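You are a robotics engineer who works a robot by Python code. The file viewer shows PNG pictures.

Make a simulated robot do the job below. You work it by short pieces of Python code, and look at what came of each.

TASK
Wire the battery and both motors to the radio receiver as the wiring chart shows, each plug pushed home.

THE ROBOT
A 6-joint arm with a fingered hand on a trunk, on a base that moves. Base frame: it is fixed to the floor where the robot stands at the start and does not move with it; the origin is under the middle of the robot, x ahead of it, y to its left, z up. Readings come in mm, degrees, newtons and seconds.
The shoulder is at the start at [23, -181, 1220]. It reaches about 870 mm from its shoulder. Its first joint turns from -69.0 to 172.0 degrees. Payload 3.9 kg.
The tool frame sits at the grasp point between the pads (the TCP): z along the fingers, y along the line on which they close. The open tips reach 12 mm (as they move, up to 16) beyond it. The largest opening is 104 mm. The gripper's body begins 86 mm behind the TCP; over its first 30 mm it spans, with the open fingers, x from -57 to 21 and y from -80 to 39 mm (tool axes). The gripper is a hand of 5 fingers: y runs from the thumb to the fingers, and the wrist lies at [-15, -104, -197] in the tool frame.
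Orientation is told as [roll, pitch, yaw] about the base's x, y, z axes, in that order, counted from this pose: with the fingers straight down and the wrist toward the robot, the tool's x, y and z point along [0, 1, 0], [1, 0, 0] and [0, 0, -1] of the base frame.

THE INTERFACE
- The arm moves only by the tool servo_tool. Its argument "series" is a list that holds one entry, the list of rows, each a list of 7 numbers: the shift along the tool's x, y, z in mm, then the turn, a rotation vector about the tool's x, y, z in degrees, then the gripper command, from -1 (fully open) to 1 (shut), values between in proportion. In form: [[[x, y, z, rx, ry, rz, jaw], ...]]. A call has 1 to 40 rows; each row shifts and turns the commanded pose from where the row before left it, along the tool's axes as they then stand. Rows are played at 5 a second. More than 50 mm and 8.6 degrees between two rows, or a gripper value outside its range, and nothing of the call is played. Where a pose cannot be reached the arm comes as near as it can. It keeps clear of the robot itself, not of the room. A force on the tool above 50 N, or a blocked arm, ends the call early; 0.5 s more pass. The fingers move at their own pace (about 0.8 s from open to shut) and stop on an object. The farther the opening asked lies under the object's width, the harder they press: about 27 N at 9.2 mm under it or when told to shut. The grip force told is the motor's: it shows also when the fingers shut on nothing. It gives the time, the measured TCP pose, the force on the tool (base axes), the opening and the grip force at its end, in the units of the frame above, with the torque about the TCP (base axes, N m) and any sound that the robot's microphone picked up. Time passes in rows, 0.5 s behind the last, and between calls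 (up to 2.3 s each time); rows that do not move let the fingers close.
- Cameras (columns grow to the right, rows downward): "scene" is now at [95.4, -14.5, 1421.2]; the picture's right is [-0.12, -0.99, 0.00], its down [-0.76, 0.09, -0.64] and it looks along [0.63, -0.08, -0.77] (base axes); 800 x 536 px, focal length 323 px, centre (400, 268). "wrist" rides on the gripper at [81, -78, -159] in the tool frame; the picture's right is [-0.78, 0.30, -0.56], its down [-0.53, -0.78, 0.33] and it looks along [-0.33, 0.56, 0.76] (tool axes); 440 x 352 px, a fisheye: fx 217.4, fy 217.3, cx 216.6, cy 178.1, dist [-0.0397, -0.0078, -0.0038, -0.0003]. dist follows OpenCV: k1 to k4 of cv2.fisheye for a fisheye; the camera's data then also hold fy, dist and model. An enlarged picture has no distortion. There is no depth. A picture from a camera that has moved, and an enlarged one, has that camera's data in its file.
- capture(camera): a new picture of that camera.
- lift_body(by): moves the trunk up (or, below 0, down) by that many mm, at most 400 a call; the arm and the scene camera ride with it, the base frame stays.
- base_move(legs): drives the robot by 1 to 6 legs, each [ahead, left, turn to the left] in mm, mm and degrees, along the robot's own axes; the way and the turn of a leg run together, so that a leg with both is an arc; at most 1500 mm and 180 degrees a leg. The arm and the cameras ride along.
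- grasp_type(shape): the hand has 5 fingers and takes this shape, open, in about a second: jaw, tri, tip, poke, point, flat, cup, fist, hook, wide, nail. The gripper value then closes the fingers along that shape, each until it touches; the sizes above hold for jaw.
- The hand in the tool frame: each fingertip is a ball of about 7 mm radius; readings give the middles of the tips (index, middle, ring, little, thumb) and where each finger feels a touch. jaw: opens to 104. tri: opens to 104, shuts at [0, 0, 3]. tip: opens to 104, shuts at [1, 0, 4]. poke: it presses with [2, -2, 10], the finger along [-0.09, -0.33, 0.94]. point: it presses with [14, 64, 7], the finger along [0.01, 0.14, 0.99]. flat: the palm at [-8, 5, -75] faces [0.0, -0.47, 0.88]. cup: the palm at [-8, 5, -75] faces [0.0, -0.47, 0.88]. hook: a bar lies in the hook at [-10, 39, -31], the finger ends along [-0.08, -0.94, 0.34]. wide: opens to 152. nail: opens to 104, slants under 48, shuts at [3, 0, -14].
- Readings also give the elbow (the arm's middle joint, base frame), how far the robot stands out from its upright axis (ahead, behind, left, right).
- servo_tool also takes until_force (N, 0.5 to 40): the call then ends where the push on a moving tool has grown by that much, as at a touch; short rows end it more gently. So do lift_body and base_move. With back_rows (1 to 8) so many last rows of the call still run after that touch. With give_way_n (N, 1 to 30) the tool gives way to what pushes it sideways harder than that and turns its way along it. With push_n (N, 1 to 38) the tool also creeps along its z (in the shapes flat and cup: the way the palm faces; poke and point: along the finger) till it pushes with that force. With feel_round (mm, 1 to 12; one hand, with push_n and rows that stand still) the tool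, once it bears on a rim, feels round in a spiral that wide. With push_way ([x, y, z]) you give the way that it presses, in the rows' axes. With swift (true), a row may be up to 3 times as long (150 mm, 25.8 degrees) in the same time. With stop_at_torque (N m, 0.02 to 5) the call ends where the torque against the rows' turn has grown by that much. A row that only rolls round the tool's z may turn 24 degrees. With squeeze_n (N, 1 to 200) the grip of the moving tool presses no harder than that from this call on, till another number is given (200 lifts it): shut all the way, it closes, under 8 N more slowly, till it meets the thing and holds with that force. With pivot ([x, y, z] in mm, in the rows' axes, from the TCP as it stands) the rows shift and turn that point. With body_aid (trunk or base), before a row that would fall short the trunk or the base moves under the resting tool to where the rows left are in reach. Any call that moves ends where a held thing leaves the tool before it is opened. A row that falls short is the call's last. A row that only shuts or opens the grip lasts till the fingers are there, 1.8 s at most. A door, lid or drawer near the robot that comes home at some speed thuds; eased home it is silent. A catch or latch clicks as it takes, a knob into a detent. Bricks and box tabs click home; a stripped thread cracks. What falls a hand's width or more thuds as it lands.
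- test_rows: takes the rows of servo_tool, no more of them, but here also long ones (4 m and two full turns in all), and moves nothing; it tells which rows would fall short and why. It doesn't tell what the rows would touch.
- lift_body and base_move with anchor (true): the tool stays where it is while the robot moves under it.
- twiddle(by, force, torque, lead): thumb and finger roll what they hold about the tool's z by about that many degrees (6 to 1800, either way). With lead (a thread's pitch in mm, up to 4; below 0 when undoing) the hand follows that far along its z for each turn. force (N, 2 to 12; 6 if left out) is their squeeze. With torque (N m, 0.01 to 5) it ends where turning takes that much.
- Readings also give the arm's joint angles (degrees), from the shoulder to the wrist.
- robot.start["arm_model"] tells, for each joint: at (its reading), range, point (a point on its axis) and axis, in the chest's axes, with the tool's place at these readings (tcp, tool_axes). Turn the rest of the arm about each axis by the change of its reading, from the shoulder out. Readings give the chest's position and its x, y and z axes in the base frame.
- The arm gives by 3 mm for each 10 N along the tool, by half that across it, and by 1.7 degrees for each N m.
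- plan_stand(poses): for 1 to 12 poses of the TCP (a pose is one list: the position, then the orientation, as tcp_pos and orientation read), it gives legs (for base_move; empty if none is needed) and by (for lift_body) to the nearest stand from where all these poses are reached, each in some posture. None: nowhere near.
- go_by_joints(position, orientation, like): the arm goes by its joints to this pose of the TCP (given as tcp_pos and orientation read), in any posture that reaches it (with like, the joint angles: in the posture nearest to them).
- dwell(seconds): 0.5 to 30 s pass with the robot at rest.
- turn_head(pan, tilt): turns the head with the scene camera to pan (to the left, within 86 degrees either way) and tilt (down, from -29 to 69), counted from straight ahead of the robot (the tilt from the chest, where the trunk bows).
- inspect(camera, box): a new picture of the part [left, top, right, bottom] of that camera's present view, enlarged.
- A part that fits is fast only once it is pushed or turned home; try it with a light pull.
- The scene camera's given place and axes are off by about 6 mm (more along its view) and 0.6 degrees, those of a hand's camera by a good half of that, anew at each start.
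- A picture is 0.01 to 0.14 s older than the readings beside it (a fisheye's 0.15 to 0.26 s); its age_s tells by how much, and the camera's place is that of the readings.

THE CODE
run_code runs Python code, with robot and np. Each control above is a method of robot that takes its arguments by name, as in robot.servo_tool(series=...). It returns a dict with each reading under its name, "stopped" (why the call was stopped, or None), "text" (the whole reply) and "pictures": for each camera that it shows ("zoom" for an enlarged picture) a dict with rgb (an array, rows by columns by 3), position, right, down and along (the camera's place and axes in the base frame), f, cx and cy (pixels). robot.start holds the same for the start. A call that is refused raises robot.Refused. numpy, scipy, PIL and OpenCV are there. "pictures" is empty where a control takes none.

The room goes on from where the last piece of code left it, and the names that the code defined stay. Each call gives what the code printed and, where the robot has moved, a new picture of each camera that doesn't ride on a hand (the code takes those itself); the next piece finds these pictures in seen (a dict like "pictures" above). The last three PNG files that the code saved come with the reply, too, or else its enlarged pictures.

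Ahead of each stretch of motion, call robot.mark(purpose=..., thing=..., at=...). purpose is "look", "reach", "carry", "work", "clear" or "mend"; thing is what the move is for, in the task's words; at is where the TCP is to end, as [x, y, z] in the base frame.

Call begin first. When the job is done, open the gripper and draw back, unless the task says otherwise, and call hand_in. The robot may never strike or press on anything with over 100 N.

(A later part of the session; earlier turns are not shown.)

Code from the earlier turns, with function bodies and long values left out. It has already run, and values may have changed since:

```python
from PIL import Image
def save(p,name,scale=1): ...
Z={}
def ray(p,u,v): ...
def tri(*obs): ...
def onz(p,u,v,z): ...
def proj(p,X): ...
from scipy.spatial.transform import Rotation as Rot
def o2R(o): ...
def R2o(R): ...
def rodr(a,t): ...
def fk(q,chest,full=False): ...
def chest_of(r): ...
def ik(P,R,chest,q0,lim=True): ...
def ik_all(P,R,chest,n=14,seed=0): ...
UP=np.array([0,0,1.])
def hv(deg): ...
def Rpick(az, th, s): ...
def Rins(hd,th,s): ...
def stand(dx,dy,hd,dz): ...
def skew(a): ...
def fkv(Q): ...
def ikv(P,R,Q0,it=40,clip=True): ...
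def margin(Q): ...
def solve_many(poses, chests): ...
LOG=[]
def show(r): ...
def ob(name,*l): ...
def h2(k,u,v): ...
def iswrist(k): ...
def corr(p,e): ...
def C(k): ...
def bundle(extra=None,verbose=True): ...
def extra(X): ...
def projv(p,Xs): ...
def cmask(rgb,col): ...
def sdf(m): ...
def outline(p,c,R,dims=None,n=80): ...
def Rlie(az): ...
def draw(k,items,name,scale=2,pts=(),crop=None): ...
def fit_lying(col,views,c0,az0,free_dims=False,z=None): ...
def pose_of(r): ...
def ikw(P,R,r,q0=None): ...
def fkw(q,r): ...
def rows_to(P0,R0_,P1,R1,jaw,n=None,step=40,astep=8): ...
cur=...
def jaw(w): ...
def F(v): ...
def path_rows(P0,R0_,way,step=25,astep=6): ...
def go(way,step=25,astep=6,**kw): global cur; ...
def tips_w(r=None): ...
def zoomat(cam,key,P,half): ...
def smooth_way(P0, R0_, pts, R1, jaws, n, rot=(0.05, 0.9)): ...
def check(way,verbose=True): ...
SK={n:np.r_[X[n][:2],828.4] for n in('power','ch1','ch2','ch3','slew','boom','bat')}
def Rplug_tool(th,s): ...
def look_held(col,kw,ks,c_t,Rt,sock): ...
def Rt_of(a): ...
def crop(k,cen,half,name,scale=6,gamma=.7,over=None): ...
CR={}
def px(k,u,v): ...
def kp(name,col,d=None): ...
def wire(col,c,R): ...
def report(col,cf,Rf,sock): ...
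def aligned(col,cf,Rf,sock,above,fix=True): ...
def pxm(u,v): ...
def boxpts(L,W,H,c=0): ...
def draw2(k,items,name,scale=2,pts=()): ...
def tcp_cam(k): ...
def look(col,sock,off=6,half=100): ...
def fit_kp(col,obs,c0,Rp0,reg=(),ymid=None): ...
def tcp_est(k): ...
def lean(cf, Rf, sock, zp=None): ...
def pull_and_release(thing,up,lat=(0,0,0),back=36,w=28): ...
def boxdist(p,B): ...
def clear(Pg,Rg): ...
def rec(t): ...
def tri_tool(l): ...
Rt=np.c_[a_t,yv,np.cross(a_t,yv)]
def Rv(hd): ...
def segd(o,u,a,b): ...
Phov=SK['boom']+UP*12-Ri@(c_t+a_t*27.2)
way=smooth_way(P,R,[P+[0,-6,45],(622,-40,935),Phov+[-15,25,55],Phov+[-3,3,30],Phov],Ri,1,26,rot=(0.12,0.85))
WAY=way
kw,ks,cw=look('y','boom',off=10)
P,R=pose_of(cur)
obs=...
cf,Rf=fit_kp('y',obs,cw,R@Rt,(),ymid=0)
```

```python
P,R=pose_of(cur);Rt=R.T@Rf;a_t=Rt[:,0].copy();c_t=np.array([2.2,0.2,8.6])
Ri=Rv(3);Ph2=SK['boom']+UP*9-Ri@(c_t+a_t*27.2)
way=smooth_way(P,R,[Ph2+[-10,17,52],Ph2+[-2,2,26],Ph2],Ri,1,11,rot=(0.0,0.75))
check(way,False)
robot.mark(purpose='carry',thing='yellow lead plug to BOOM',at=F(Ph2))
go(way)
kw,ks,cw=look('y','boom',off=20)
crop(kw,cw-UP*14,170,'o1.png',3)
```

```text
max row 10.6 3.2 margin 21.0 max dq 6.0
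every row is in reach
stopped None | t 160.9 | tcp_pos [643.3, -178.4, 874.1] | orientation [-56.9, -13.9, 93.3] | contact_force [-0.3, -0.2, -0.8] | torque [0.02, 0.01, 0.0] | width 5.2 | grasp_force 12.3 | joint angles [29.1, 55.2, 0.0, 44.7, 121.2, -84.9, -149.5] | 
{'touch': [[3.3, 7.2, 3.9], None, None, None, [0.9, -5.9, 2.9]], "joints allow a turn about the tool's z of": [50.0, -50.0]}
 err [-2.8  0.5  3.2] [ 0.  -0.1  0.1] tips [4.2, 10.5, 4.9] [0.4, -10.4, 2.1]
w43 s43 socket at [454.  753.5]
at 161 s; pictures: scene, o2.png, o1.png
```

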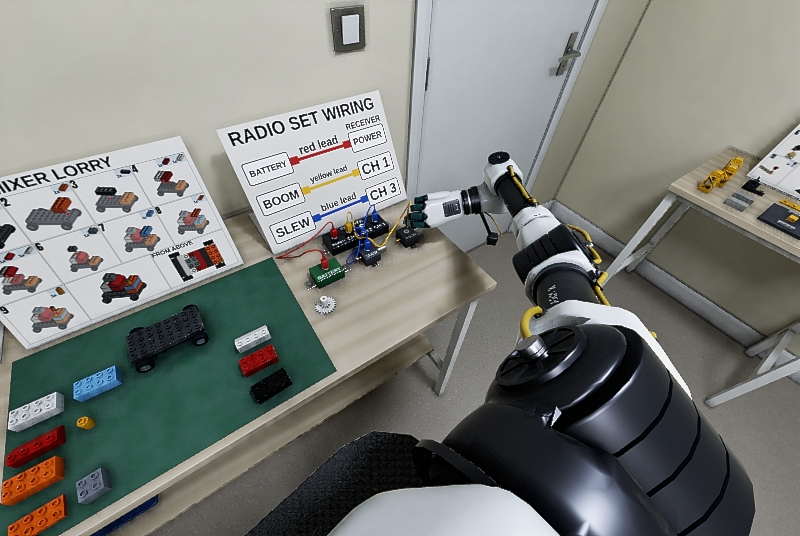

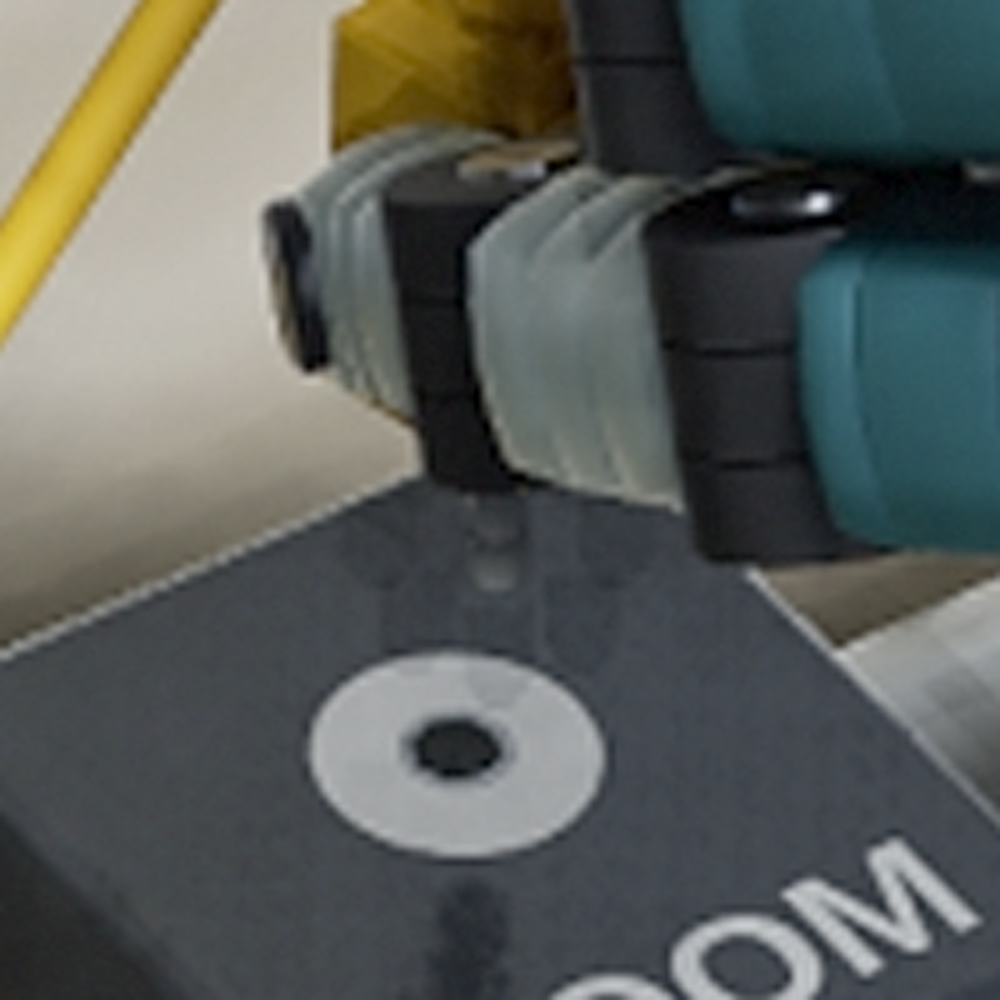

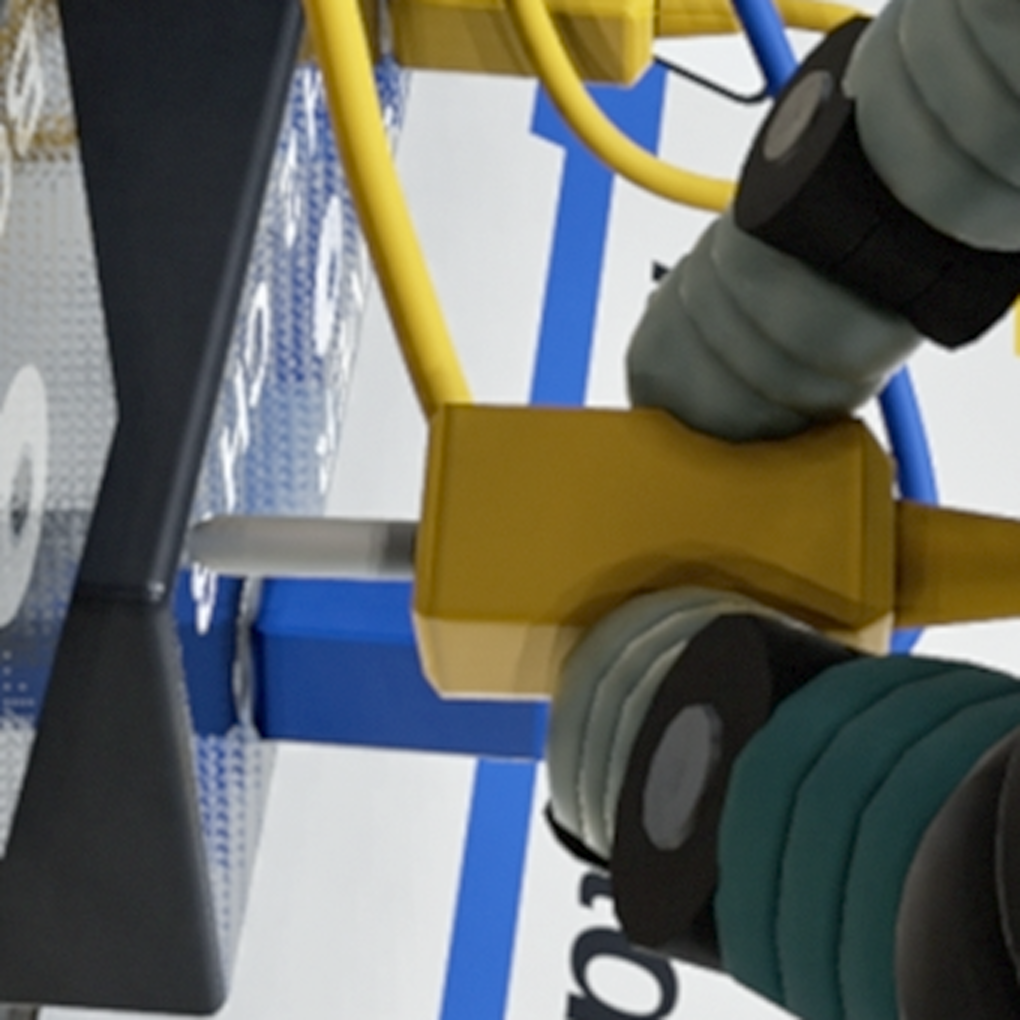

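```python
zoomat('wrist','w43b',cw-UP*14,44)
crop('w43b',cw-UP*16,176,'o1.png',3)
crop(ks,SK['boom']+UP*2,70,'o2.png',8,gamma=.55)
print(Z['w43b']['rgb'].shape,CR['w43b'])
```

```text
(440, 440, 3) (np.int64(44), np.int64(27), 3)
at 161 s; pictures: o1.png, o2.png
```

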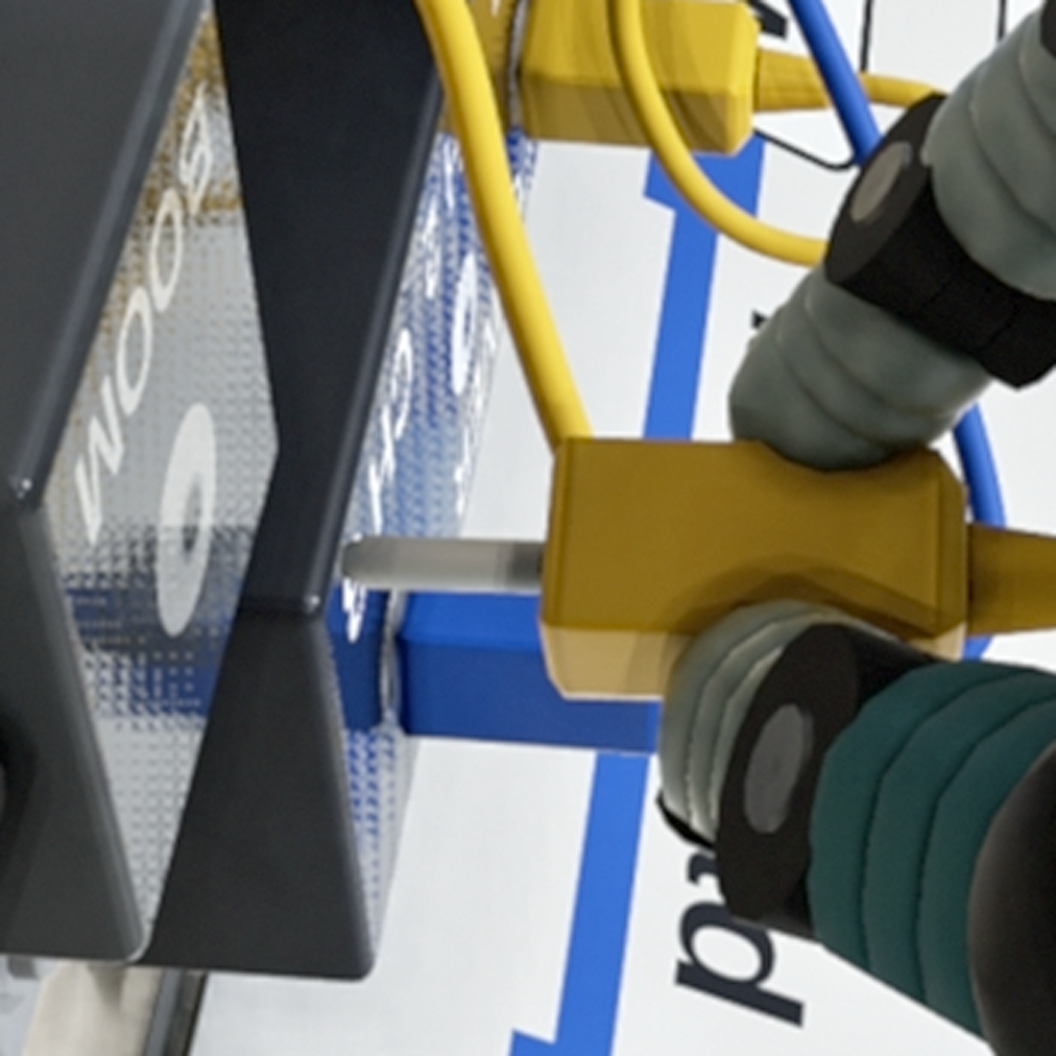

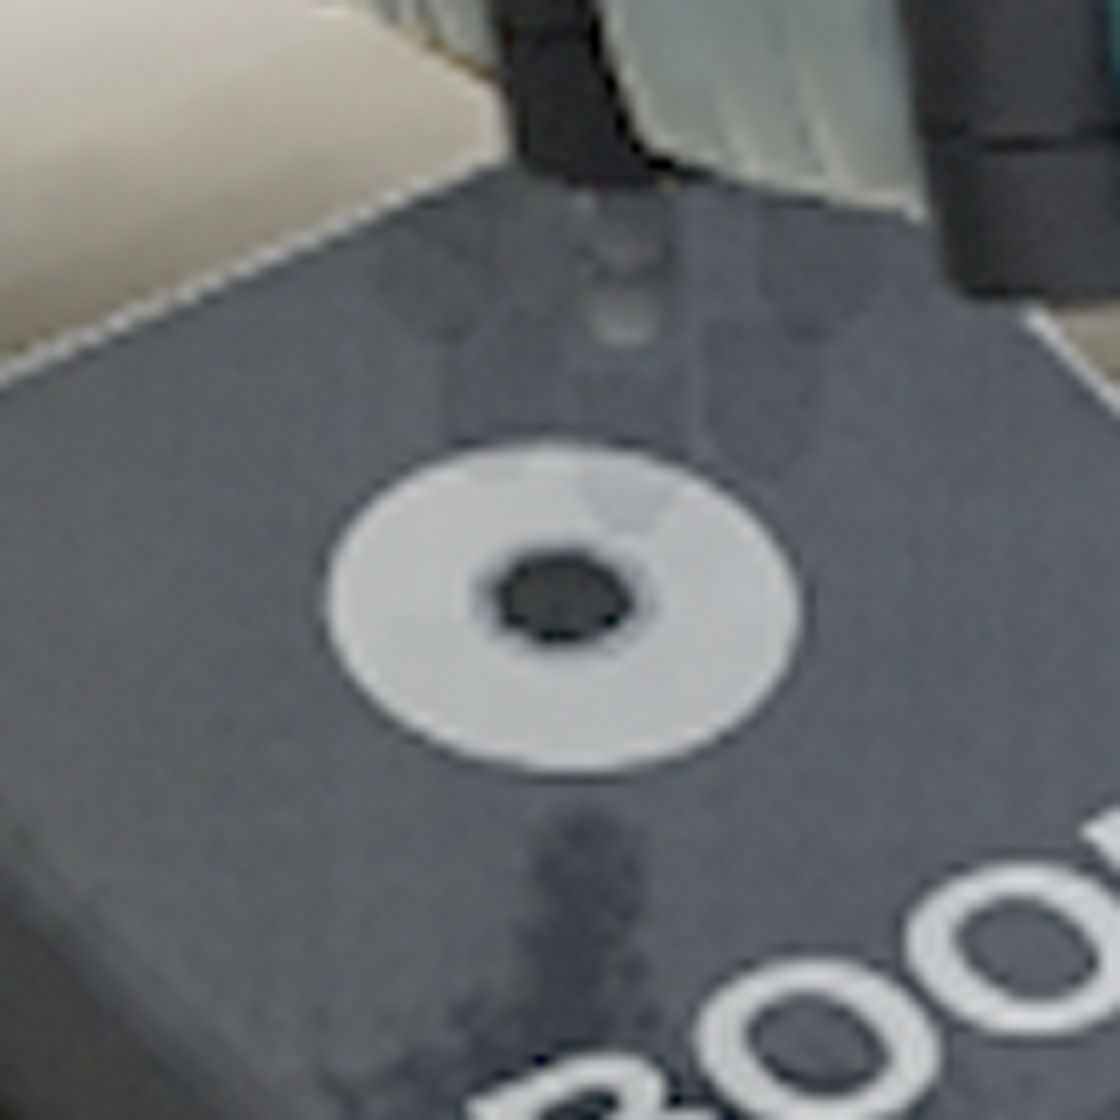

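```python
P,R=pose_of(cur);k='w43b'
obs=[('f+-',px(k,563,441)),('f--',px(k,549,626)),('f-+',px(k,563,693)),('r+-',px(k,936,451)),('r--',px(k,936,638)),('ball',px(k,366,562)),
('ball',px(ks,622,300)),('ball~',px(ks,590,855))]
reg=[('boom',px(k,187,520)),('boom',px(ks,563,602))]
cf,Rf=fit_kp('y',obs,cw,R@Rt,reg,ymid=0);report('y',cf,Rf,'boom')
crop(ks,cw-UP*15,100,'o2.png',5,over=wire('y',cf,Rf))
P1,R1=aligned('y',cf,Rf,'boom',3);print(P1-P,np.degrees(Rot.from_matrix(R1@R.T).as_rotvec()))
```

```text
fit [ 651.98 -177.65  866.03   -2.54   -0.34    1.37    0.6     1.21    0.58   -0.09   -0.08   -0.01   -0.21] rms 0.55 worst 1.3 3 sd [0.77 0.44 0.26 0.87 1.51 1.31]
tip [ 652.21 -178.84  838.86] to socket [ -0.23   2.09 -10.46] axis [ 0.01 -0.04 -1.  ] tilt 2.6 in tool [ 1.85 -1.7  11.61] [ 0.8  -0.28  0.53]
[ 0.1  0.5 -7.4] [ 2.5  0.5 -0. ]
at 161 s; pictures: o2.png
```

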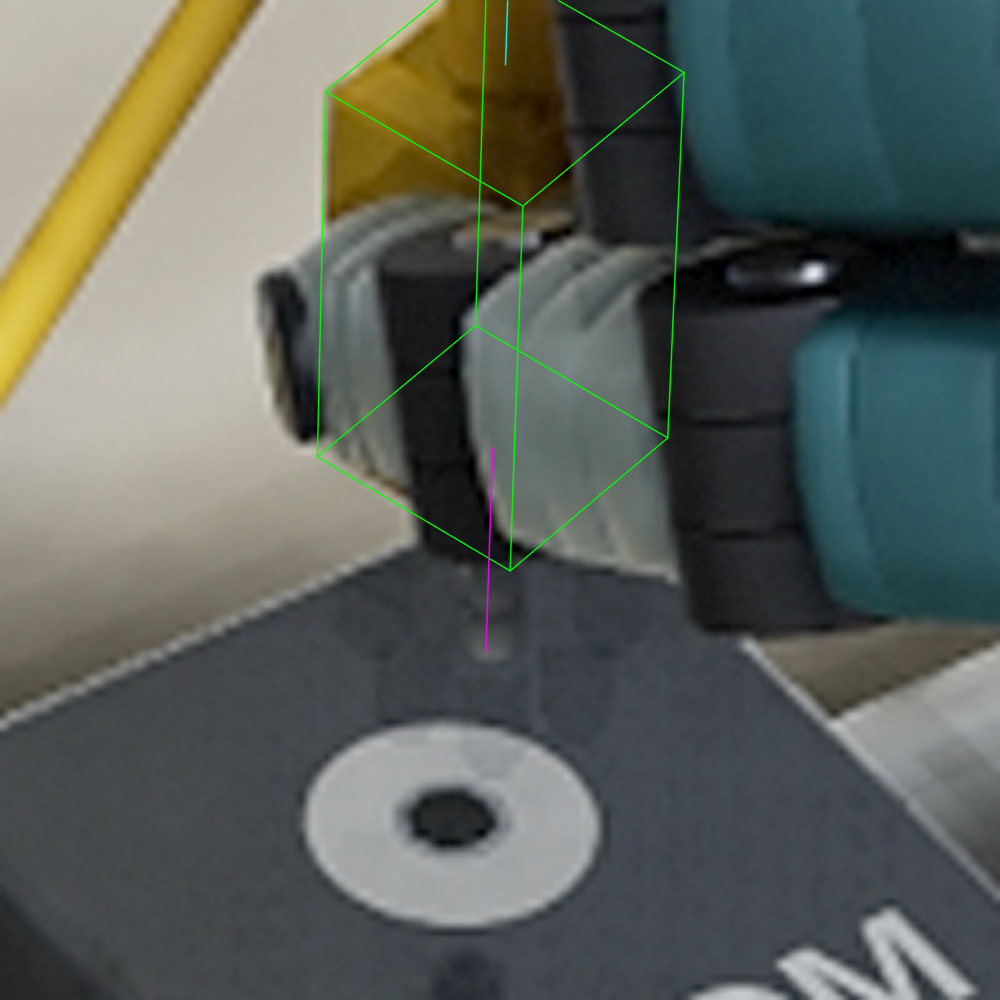

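```python
print('cam z at home',(P1+R1@np.array([81,-78,-159.]))[2]-17)
robot.mark(purpose='work',thing='yellow lead plug into BOOM',at=F(P1-UP*17))
go([(P1,R1,1,2),(P1-UP*8,R1,1,6)],until_force=3)
kw,ks,cw=look('y','boom',off=12)
crop(kw,cw-UP*10,176,'o1.png',3)
```

```text
cam z at home 846.835397577779
stopped None | t 162.9 | tcp_pos [643.1, -178.5, 856.7] | orientation [-56.4, -16.5, 93.3] | contact_force [-0.3, 1.3, 2.0] | torque [-0.01, 0.02, -0.02] | width 5.2 | grasp_force 12.0 | joint angles [36.0, 52.3, 0.0, 33.8, 116.9, -90.1, -153.2] | 
{'touch': [[3.7, 8.1, 3.8], None, None, None, [1.1, -5.8, 4.4]], "joints allow a turn about the tool's z of": [50.0, -40.0]}
 err [-0.3 -0.6 -2. ] [0.1 0.2 0.1] tips [4.2, 10.5, 4.9] [-1.0, -10.6, 2.9]
w44 s44 socket at [459.8 611.4]
at 163 s; pictures: scene, o2.png, o1.png
```

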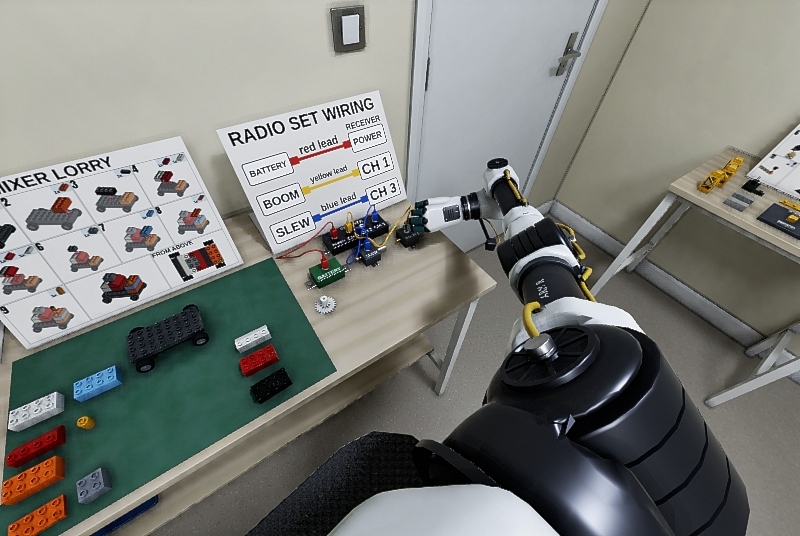

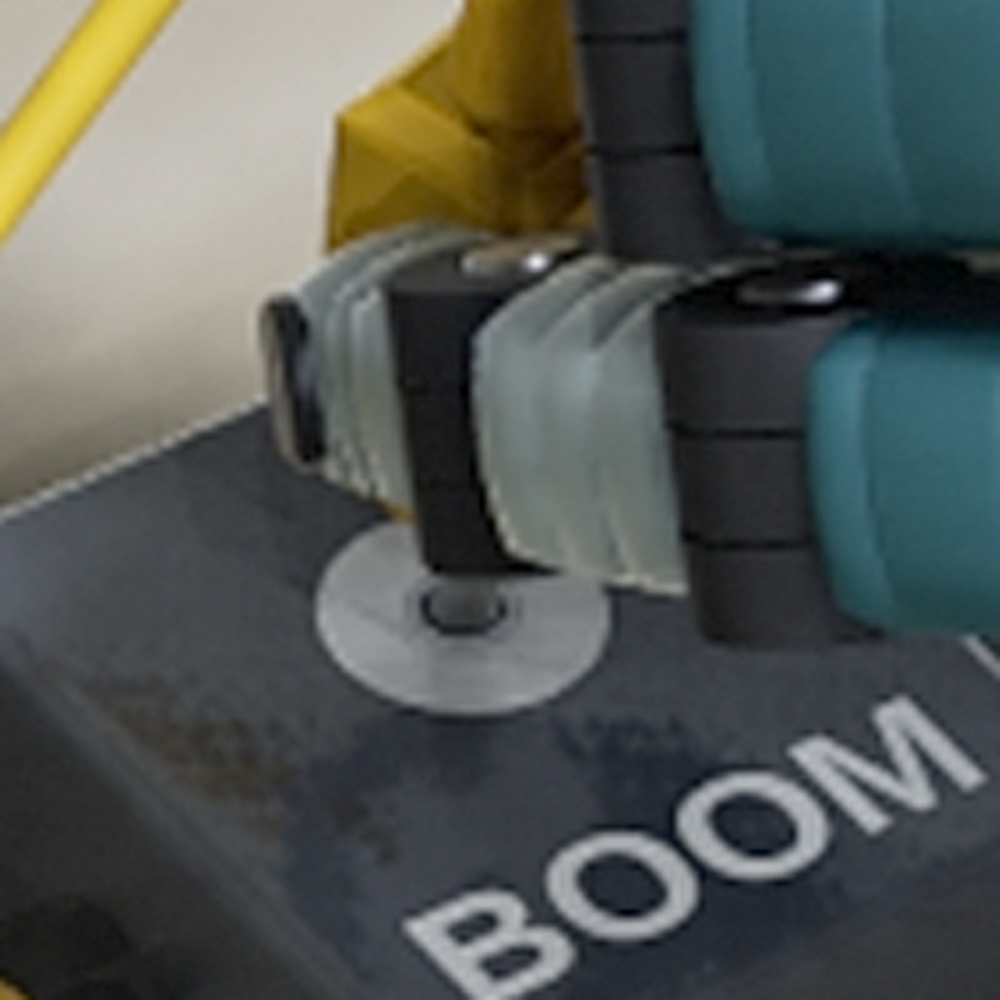

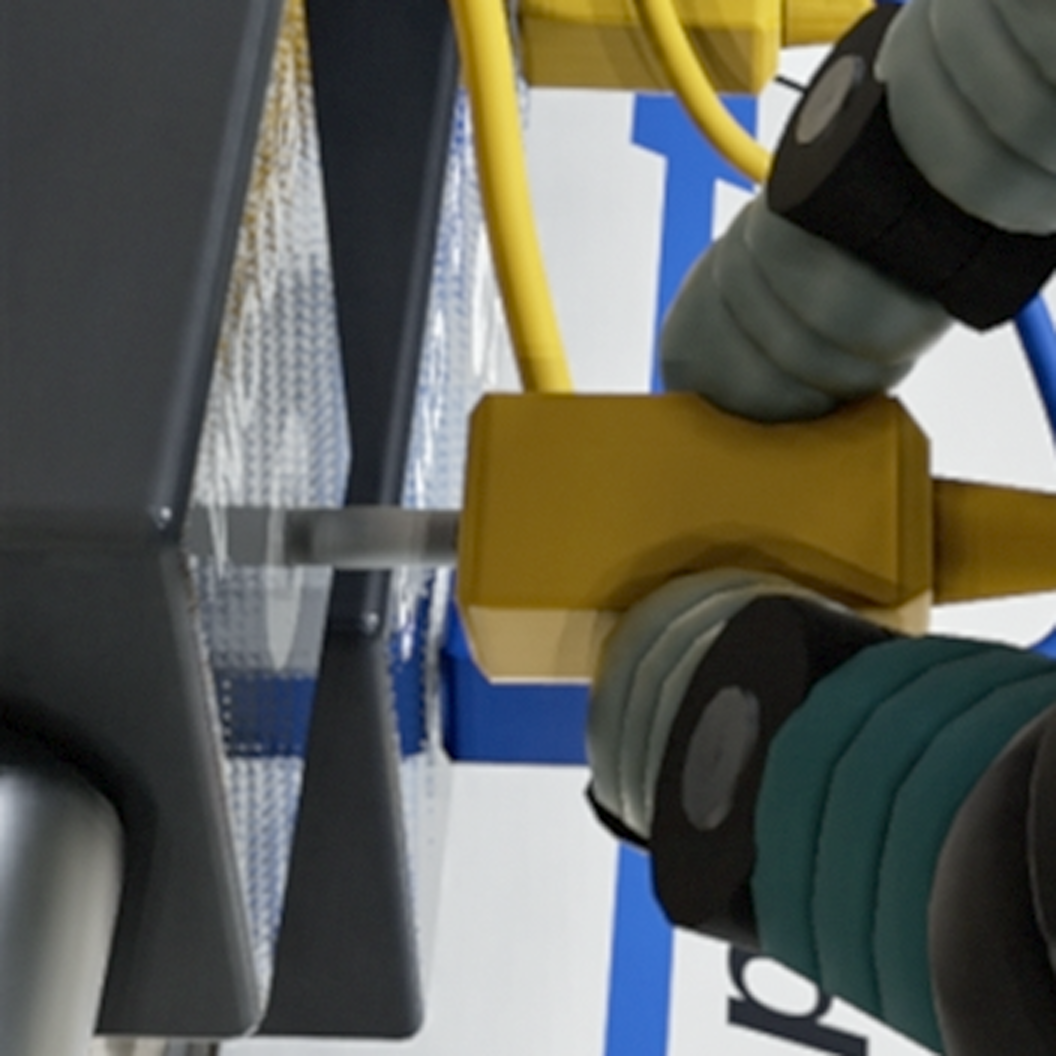

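```python
P,R=pose_of(cur);Rt=R1.T@(Rot.from_matrix(R1@pose_of(LOG[-2])[1].T).as_matrix()@Rf)
obs=[('f+-',px(kw,481,397)),('f--',px(kw,466,604)),('f-+',px(kw,490,678)),('r+-',px(kw,897,398)),('r--',px(kw,898,603)),
('r++',px(ks,341,117))]
reg=[('boom',px(kw,286,540)),('boom',px(ks,463,608))]
cf,Rf=fit_kp('y',obs,cw,R@Rt,reg,ymid=-1);report('y',cf,Rf,'boom');dl=lean(cf,Rf,'boom')
crop(ks,cw-UP*12,100,'o2.png',5,over=wire('y',cf,Rf))
```

```text
fit [ 650.75 -176.35  852.67   -0.37   -3.8    -0.04    0.85    1.54   -1.11   -0.12   -0.03   -0.08   -0.3 ] rms 0.67 worst 1.9 5 sd [0.46 0.28 0.3  0.77 1.13 1.24]
tip [ 652.48 -176.5   825.53] to socket [-0.5  -0.25  2.87] axis [ 0.06 -0.01 -1.  ] tilt 3.7 in tool [-0.68  0.49  8.87] [ 0.76 -0.29  0.58]
through hole: miss 0.42 slide 0.0 middle - socket [-1.2  0.4 24.3]
at 163 s; pictures: o2.png
```

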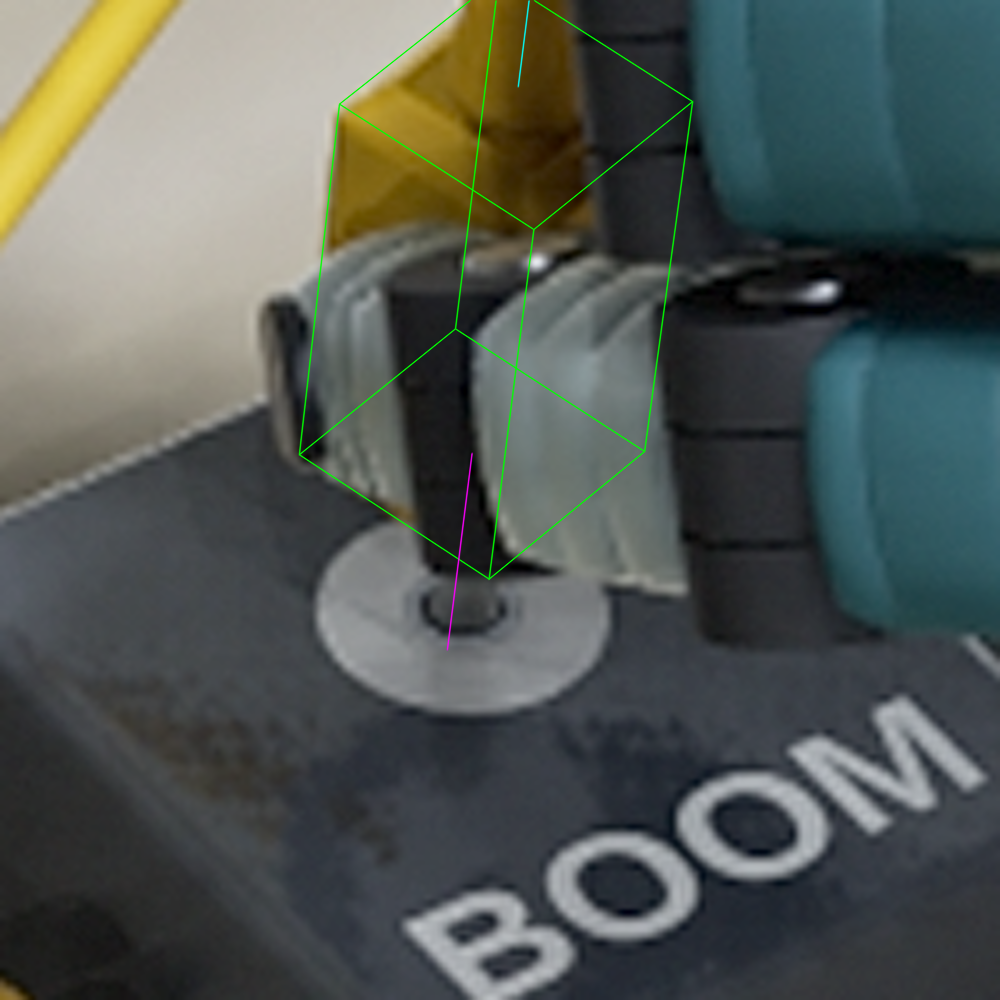

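```python
P,R=pose_of(cur);d=np.array([.8,-.2,0])
robot.mark(purpose='work',thing='yellow lead plug, press home in BOOM',at=F(P+d-UP*11))
go([(P+d-UP*1,R,1,1),(P+d+[1.6,0,0]-UP*24,R,1,11)],until_force=21)
kw,ks,cw=look('y','boom',off=4)
crop(kw,cw-UP*5,176,'o1.png',3)
```

```text
stopped None | t 165.5 | tcp_pos [641.8, -177.3, 848.3] | orientation [-56.9, -16.8, 93.2] | contact_force [0.7, -5.1, 14.0] | torque [0.05, 0.0, -0.04] | width 3.5 | grasp_force 26.6 | joint angles [42.3, 50.4, 0.0, 24.1, 112.1, -93.0, -158.0] | 
{'touch': [[-1.5, 7.8, 3.5], None, None, None, [-3.6, -5.4, 3.4]], 'out of reach, approached as far as the arm can': 'row 12 (row 12: the arm is stretched; short by 4.0 mm and 0.0 degrees)', "joints allow a turn about the tool's z of": [30.0, -40.0]}
 err [-3.7  1.4 15.6] [ 0.3 -0.5 -0.2] tips [0.1, 11.2, 4.8] [-4.4, -9.2, 1.8]
w45 s45 socket at [460.9 580.6]
at 166 s; pictures: scene, o2.png, o1.png
```

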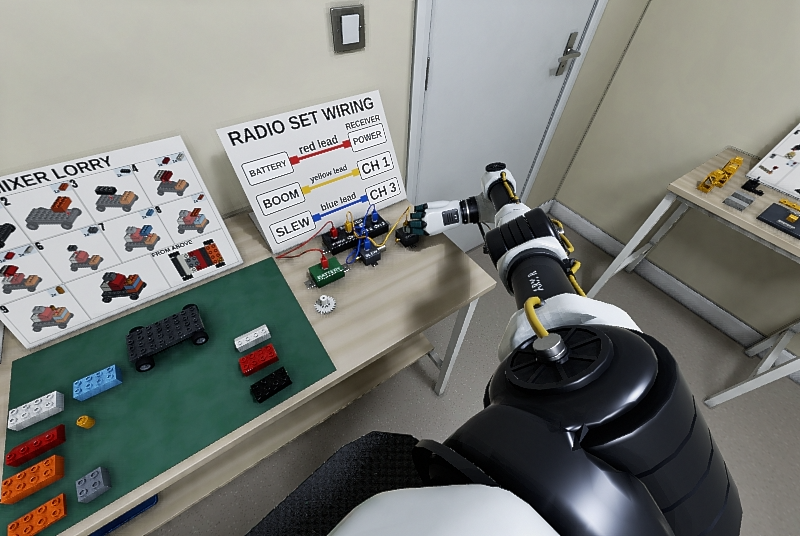

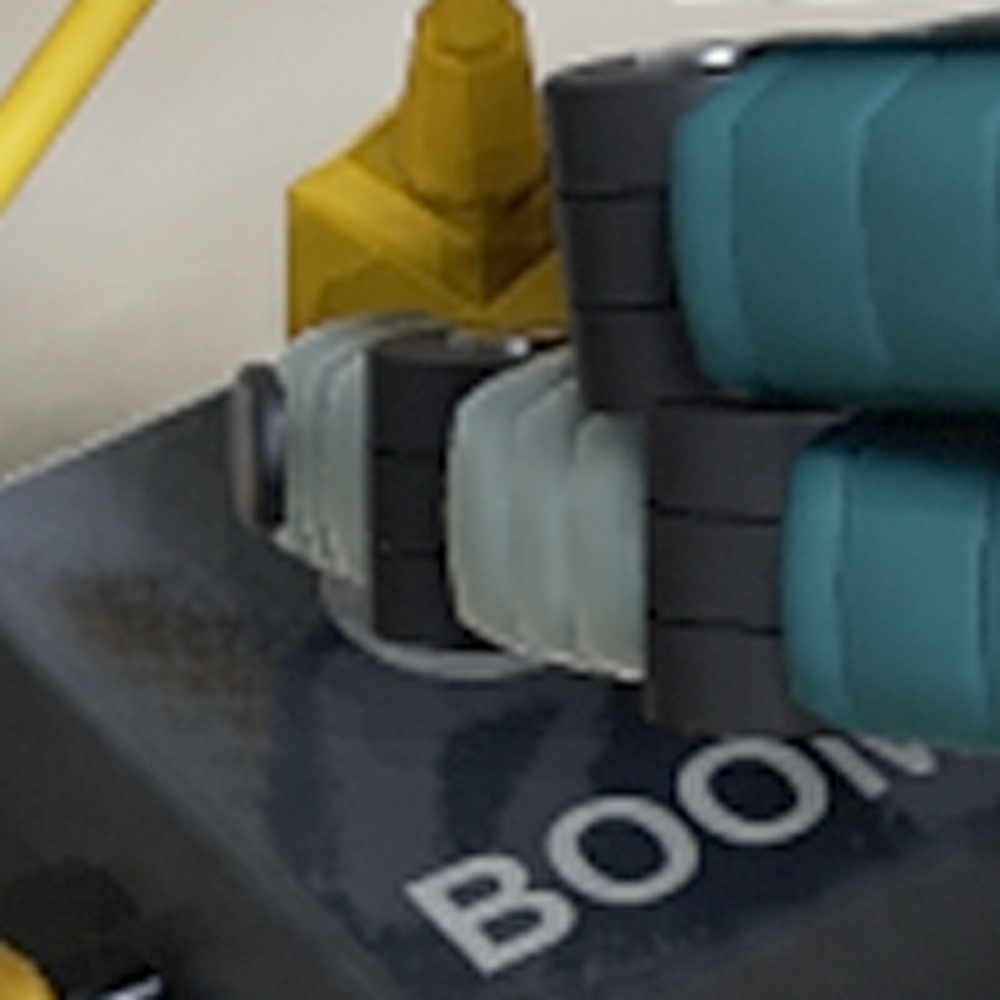

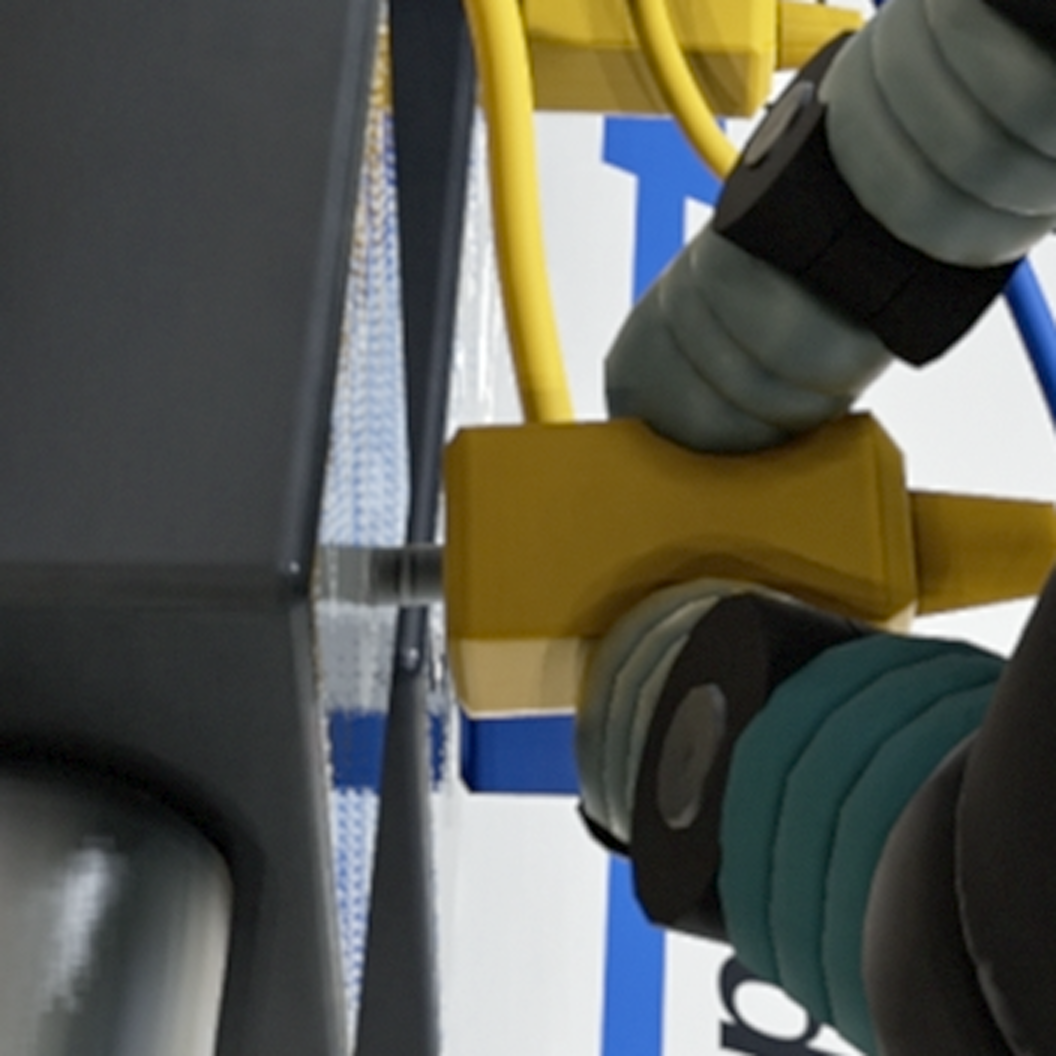

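```python
P,R=pose_of(cur)
obs=[('f+-',px(kw,459,431)),('f--',px(kw,453,638)),('f-+',px(kw,470,712)),('r+-',px(kw,872,414)),('r--',px(kw,887,620)),
('r++',px(ks,291,190)),('r+-',px(ks,484,303))]
reg=[('boom',px(kw,372,578)),('boom',px(ks,464,577))]
cf,Rf=fit_kp('y',obs,cw,R@Rt,reg,ymid=0);report('y',cf,Rf,'boom');dl=lean(cf,Rf,'boom')
crop(ks,cw-UP*4,100,'o2.png',5,over=wire('y',cf,Rf))
print(cur['text'][:1500])
for ang in (-6,-8,-10):
    D=Rot.from_rotvec(UP*np.radians(ang)).as_matrix();piv=np.r_[SK['boom'][:2],P[2]];d=np.array([0,-1.5,0])
    Pn=piv+D@(P-piv)+d;Rn=D@R
    way=[(Pn+UP*3,Rn,1,3),(Pn-UP*14,Rn,1,8)]
    rows=path_rows(P,R,way);print(ang,robot.test_rows(series=[rows])['text'].split('\n')[0],ikw(Pn-UP*26,Rn,cur))
```

```text
fit [ 652.02 -175.14  846.18   -3.34   -2.78   -0.09    0.87    1.     -0.32   -0.11   -0.03   -0.07   -0.3 ] rms 0.61 worst 2.0 0 sd [0.4  0.27 0.25 0.72 1.09 1.21]
tip [ 653.48 -176.55  819.05] to socket [-1.5  -0.21  9.35] axis [ 0.05 -0.05 -1.  ] tilt 4.3 in tool [-3.55  0.9  10.  ] [ 0.76 -0.34  0.56]
through hole: miss 1.20 slide -0.3 middle - socket [-0.1  1.8 18. ]
t: 165.5
tcp_pos: [641.8, -177.3, 848.3]
orientation: [-56.9, -16.8, 93.2]
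contact_force: [0.7, -5.1, 14.0]
torque: [0.05, 0.0, -0.04]
width: 3.5
grasp_force: 26.6
shape: tip
fingertips: [[0.1, 11.2, 4.8], [-8.7, -2.6, -59.4], [-25.1, -3.7, -65.9], [-37.5, -5.0, -71.2], [-4.4, -9.2, 1.8]]
touch: [[-1.5, 7.8, 3.5], -, -, -, [-3.6, -5.4, 3.4]]
joint angles: [42.3, 50.4, 0.0, 24.1, 112.1, -93.0, -158.0]
elbow: [324.5, -91.1, 1075.9]
out of reach, approached as far as the arm can: row 12 (row 12: the arm is stretched; short by 4.0 mm and 0.0 degrees)
joints allow a turn about the tool's z of: [30.0, -40.0]
trunk travel left (down, up): [-325.0, 132.0]
robot x, y, heading: [153.1, 347.9, -0.8]
stands out: [517.0, 287.0, 284.0, 718.0]
chest position: [131.3, 345.5, 1219.2]
chest axes: [[0.9988, -0.0114, -0.0475], [0.0116, 0.9999, 0.0036], [0.0475, -0.0042, 0.9989]]
head pan, tilt: [-42.0, 48.0]
-6 every row is in reach (array([  33.4,   50.3,   30.7,  119.4,  -84.1, -157. ]), np.float64(1.368659636773118e-13))
-8 every row is in reach (array([  26.8,   51.6,   38.8,  124.3,  -78.5, -154.1]), np.float64(1.8350645732125066e-13))
-10 every row is in reach (array([  22.2,   52.7,   44.3,  127.7,  -73.7, -152.4]), np.float64(4.845432718439936e-13))
at 166 s; pictures: scene, o2.png
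```

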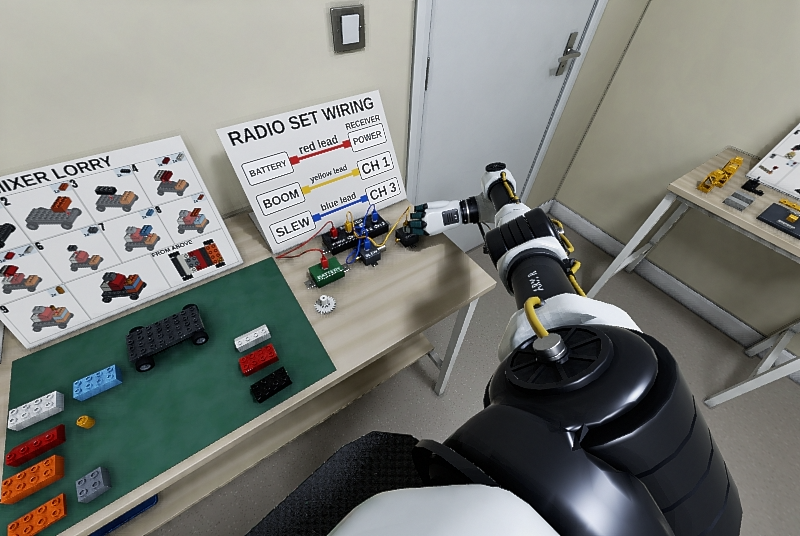

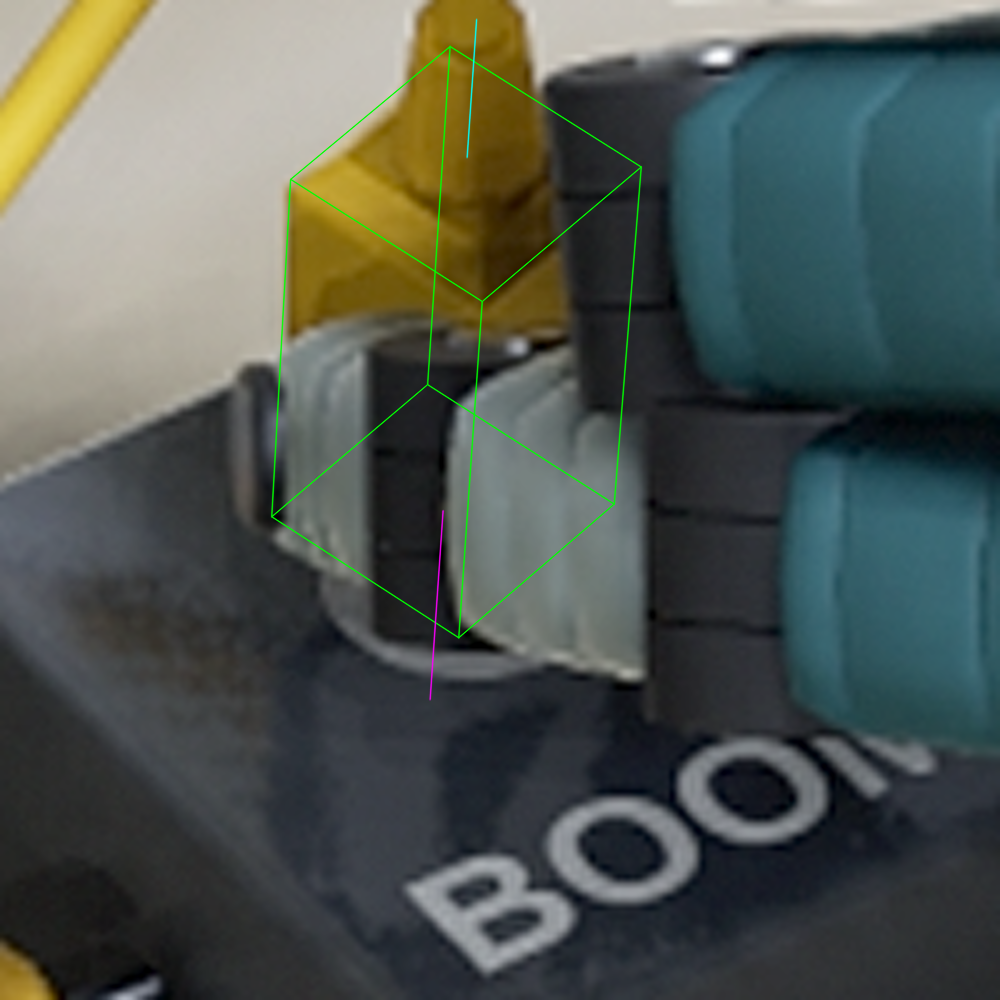

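```python
P,R=pose_of(cur)
u=np.array([.52,-.73,-.44])
for s in (0,1,2,4,8):
    print(s,robot.test_rows(series=[[list(R.T@u*s)+[0,0,0,1]]])['text'].split('\n')[0])
for s in (2,4,8,12,16):
    print('down',s,robot.test_rows(series=[[list(R.T@-UP*s)+[0,0,0,1]]])['text'].split('\n')[0])
```

```text
0 every row is in reach
1 every row is in reach
2 every row is in reach
4 would fall short: row 1 (row 1: the arm is stretched; short by 3.0 mm and 0.0 degrees; the last pose is in reach with the trunk moved by -100.0 mm; with body_aid the robot looks for a place from which the rows are in reach)
8 would fall short: row 1 (row 1: the arm is stretched; short by 8.0 mm and 0.0 degrees; the last pose is in reach with the trunk moved by -100.0 mm; with body_aid the robot looks for a place from which the rows are in reach)
down 2 every row is in reach
down 4 every row is in reach
down 8 would fall short: row 1 (row 1: the arm is stretched; short by 6.0 mm and 0.0 degrees; the last pose is in reach with the trunk moved by -100.0 mm; with body_aid the robot looks for a place from which the rows are in reach)
down 12 would fall short: row 1 (row 1: the arm is stretched; short by 10.0 mm and 0.0 degrees; the last pose is in reach with the trunk moved by -100.0 mm; with body_aid the robot looks for a place from which the rows are in reach)
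down 16 would fall short: row 1 (row 1: the arm is stretched; short by 14.0 mm and 0.0 degrees; the last pose is in reach with the trunk moved by -100.0 mm; with body_aid the robot looks for a place from which the rows are in reach)
at 166 s; pictures: scene
```

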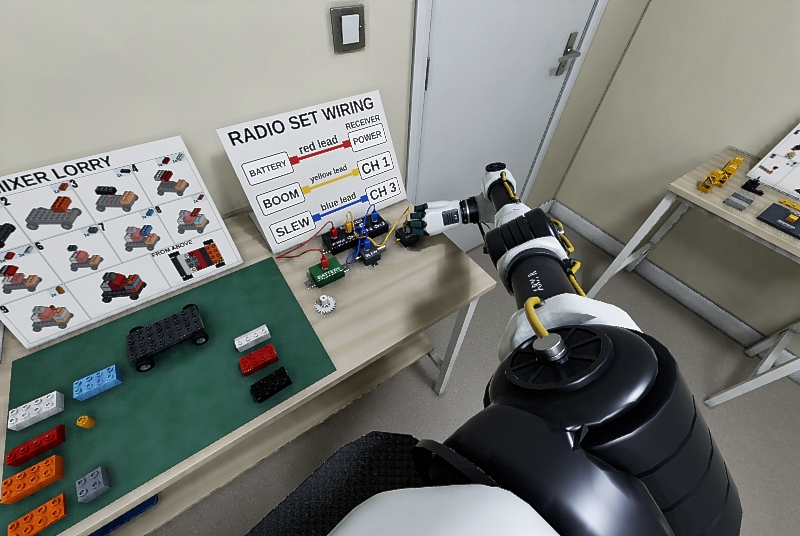

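```python
P,R=pose_of(cur)
D=Rot.from_rotvec(UP*np.radians(-9)).as_matrix();piv=P+R@np.array([-2.5,0.5,9.5]);piv[2]=P[2]
Pn=piv+D@(P-piv)+[0.3,-3,0];Rn=D@R
way=[(Pn+UP*2,Rn,1,4),(Pn+[0.5,-1.2,0]-UP*16,Rn,1,8)]
print(Pn-P,robot.test_rows(series=[path_rows(P,R,way)])['text'].split('\n')[0])
robot.mark(purpose='work',thing='yellow lead plug, press home in BOOM',at=F(Pn-UP*4))
go(way,until_force=9)
kw,ks,cw=look('y','boom',off=4)
crop(kw,cw-UP*5,176,'o1.png',3)
```

```text
[ 0.1 -1.5  0. ] every row is in reach
stopped stopped in row 9: the force on the tool changed by as much as was asked; the commanded pose now lies on the row's line, as far along as the tool got | t 167.9 | tcp_pos [643.5, -176.4, 844.3] | orientation [-57.1, -16.6, 84.5] | contact_force [-0.9, 0.4, 1.0] | torque [0.05, 0.01, 0.0] | width 3.3 | grasp_force 26.7 | joint angles [17.9, 56.1, 0.0, 52.2, 131.1, -70.9, -149.0] | 
{'touch': [[0.4, 8.3, 4.2], None, None, None, [-5.3, -3.6, 1.7]], "joints allow a turn about the tool's z of": [40.0, -80.0], 'stopped in row 9': "the force on the tool changed by as much as was asked; the commanded pose now lies on the row's line, as far along as the tool got"}
 err [ 1.1  3.6 12. ] [-0.2 -0.2  0.2] tips [0.1, 11.2, 4.8] [-6.2, -8.0, 1.9]
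w46 s46 socket at [490.5 546.1]
at 168 s; pictures: scene, o2.png, o1.png
```

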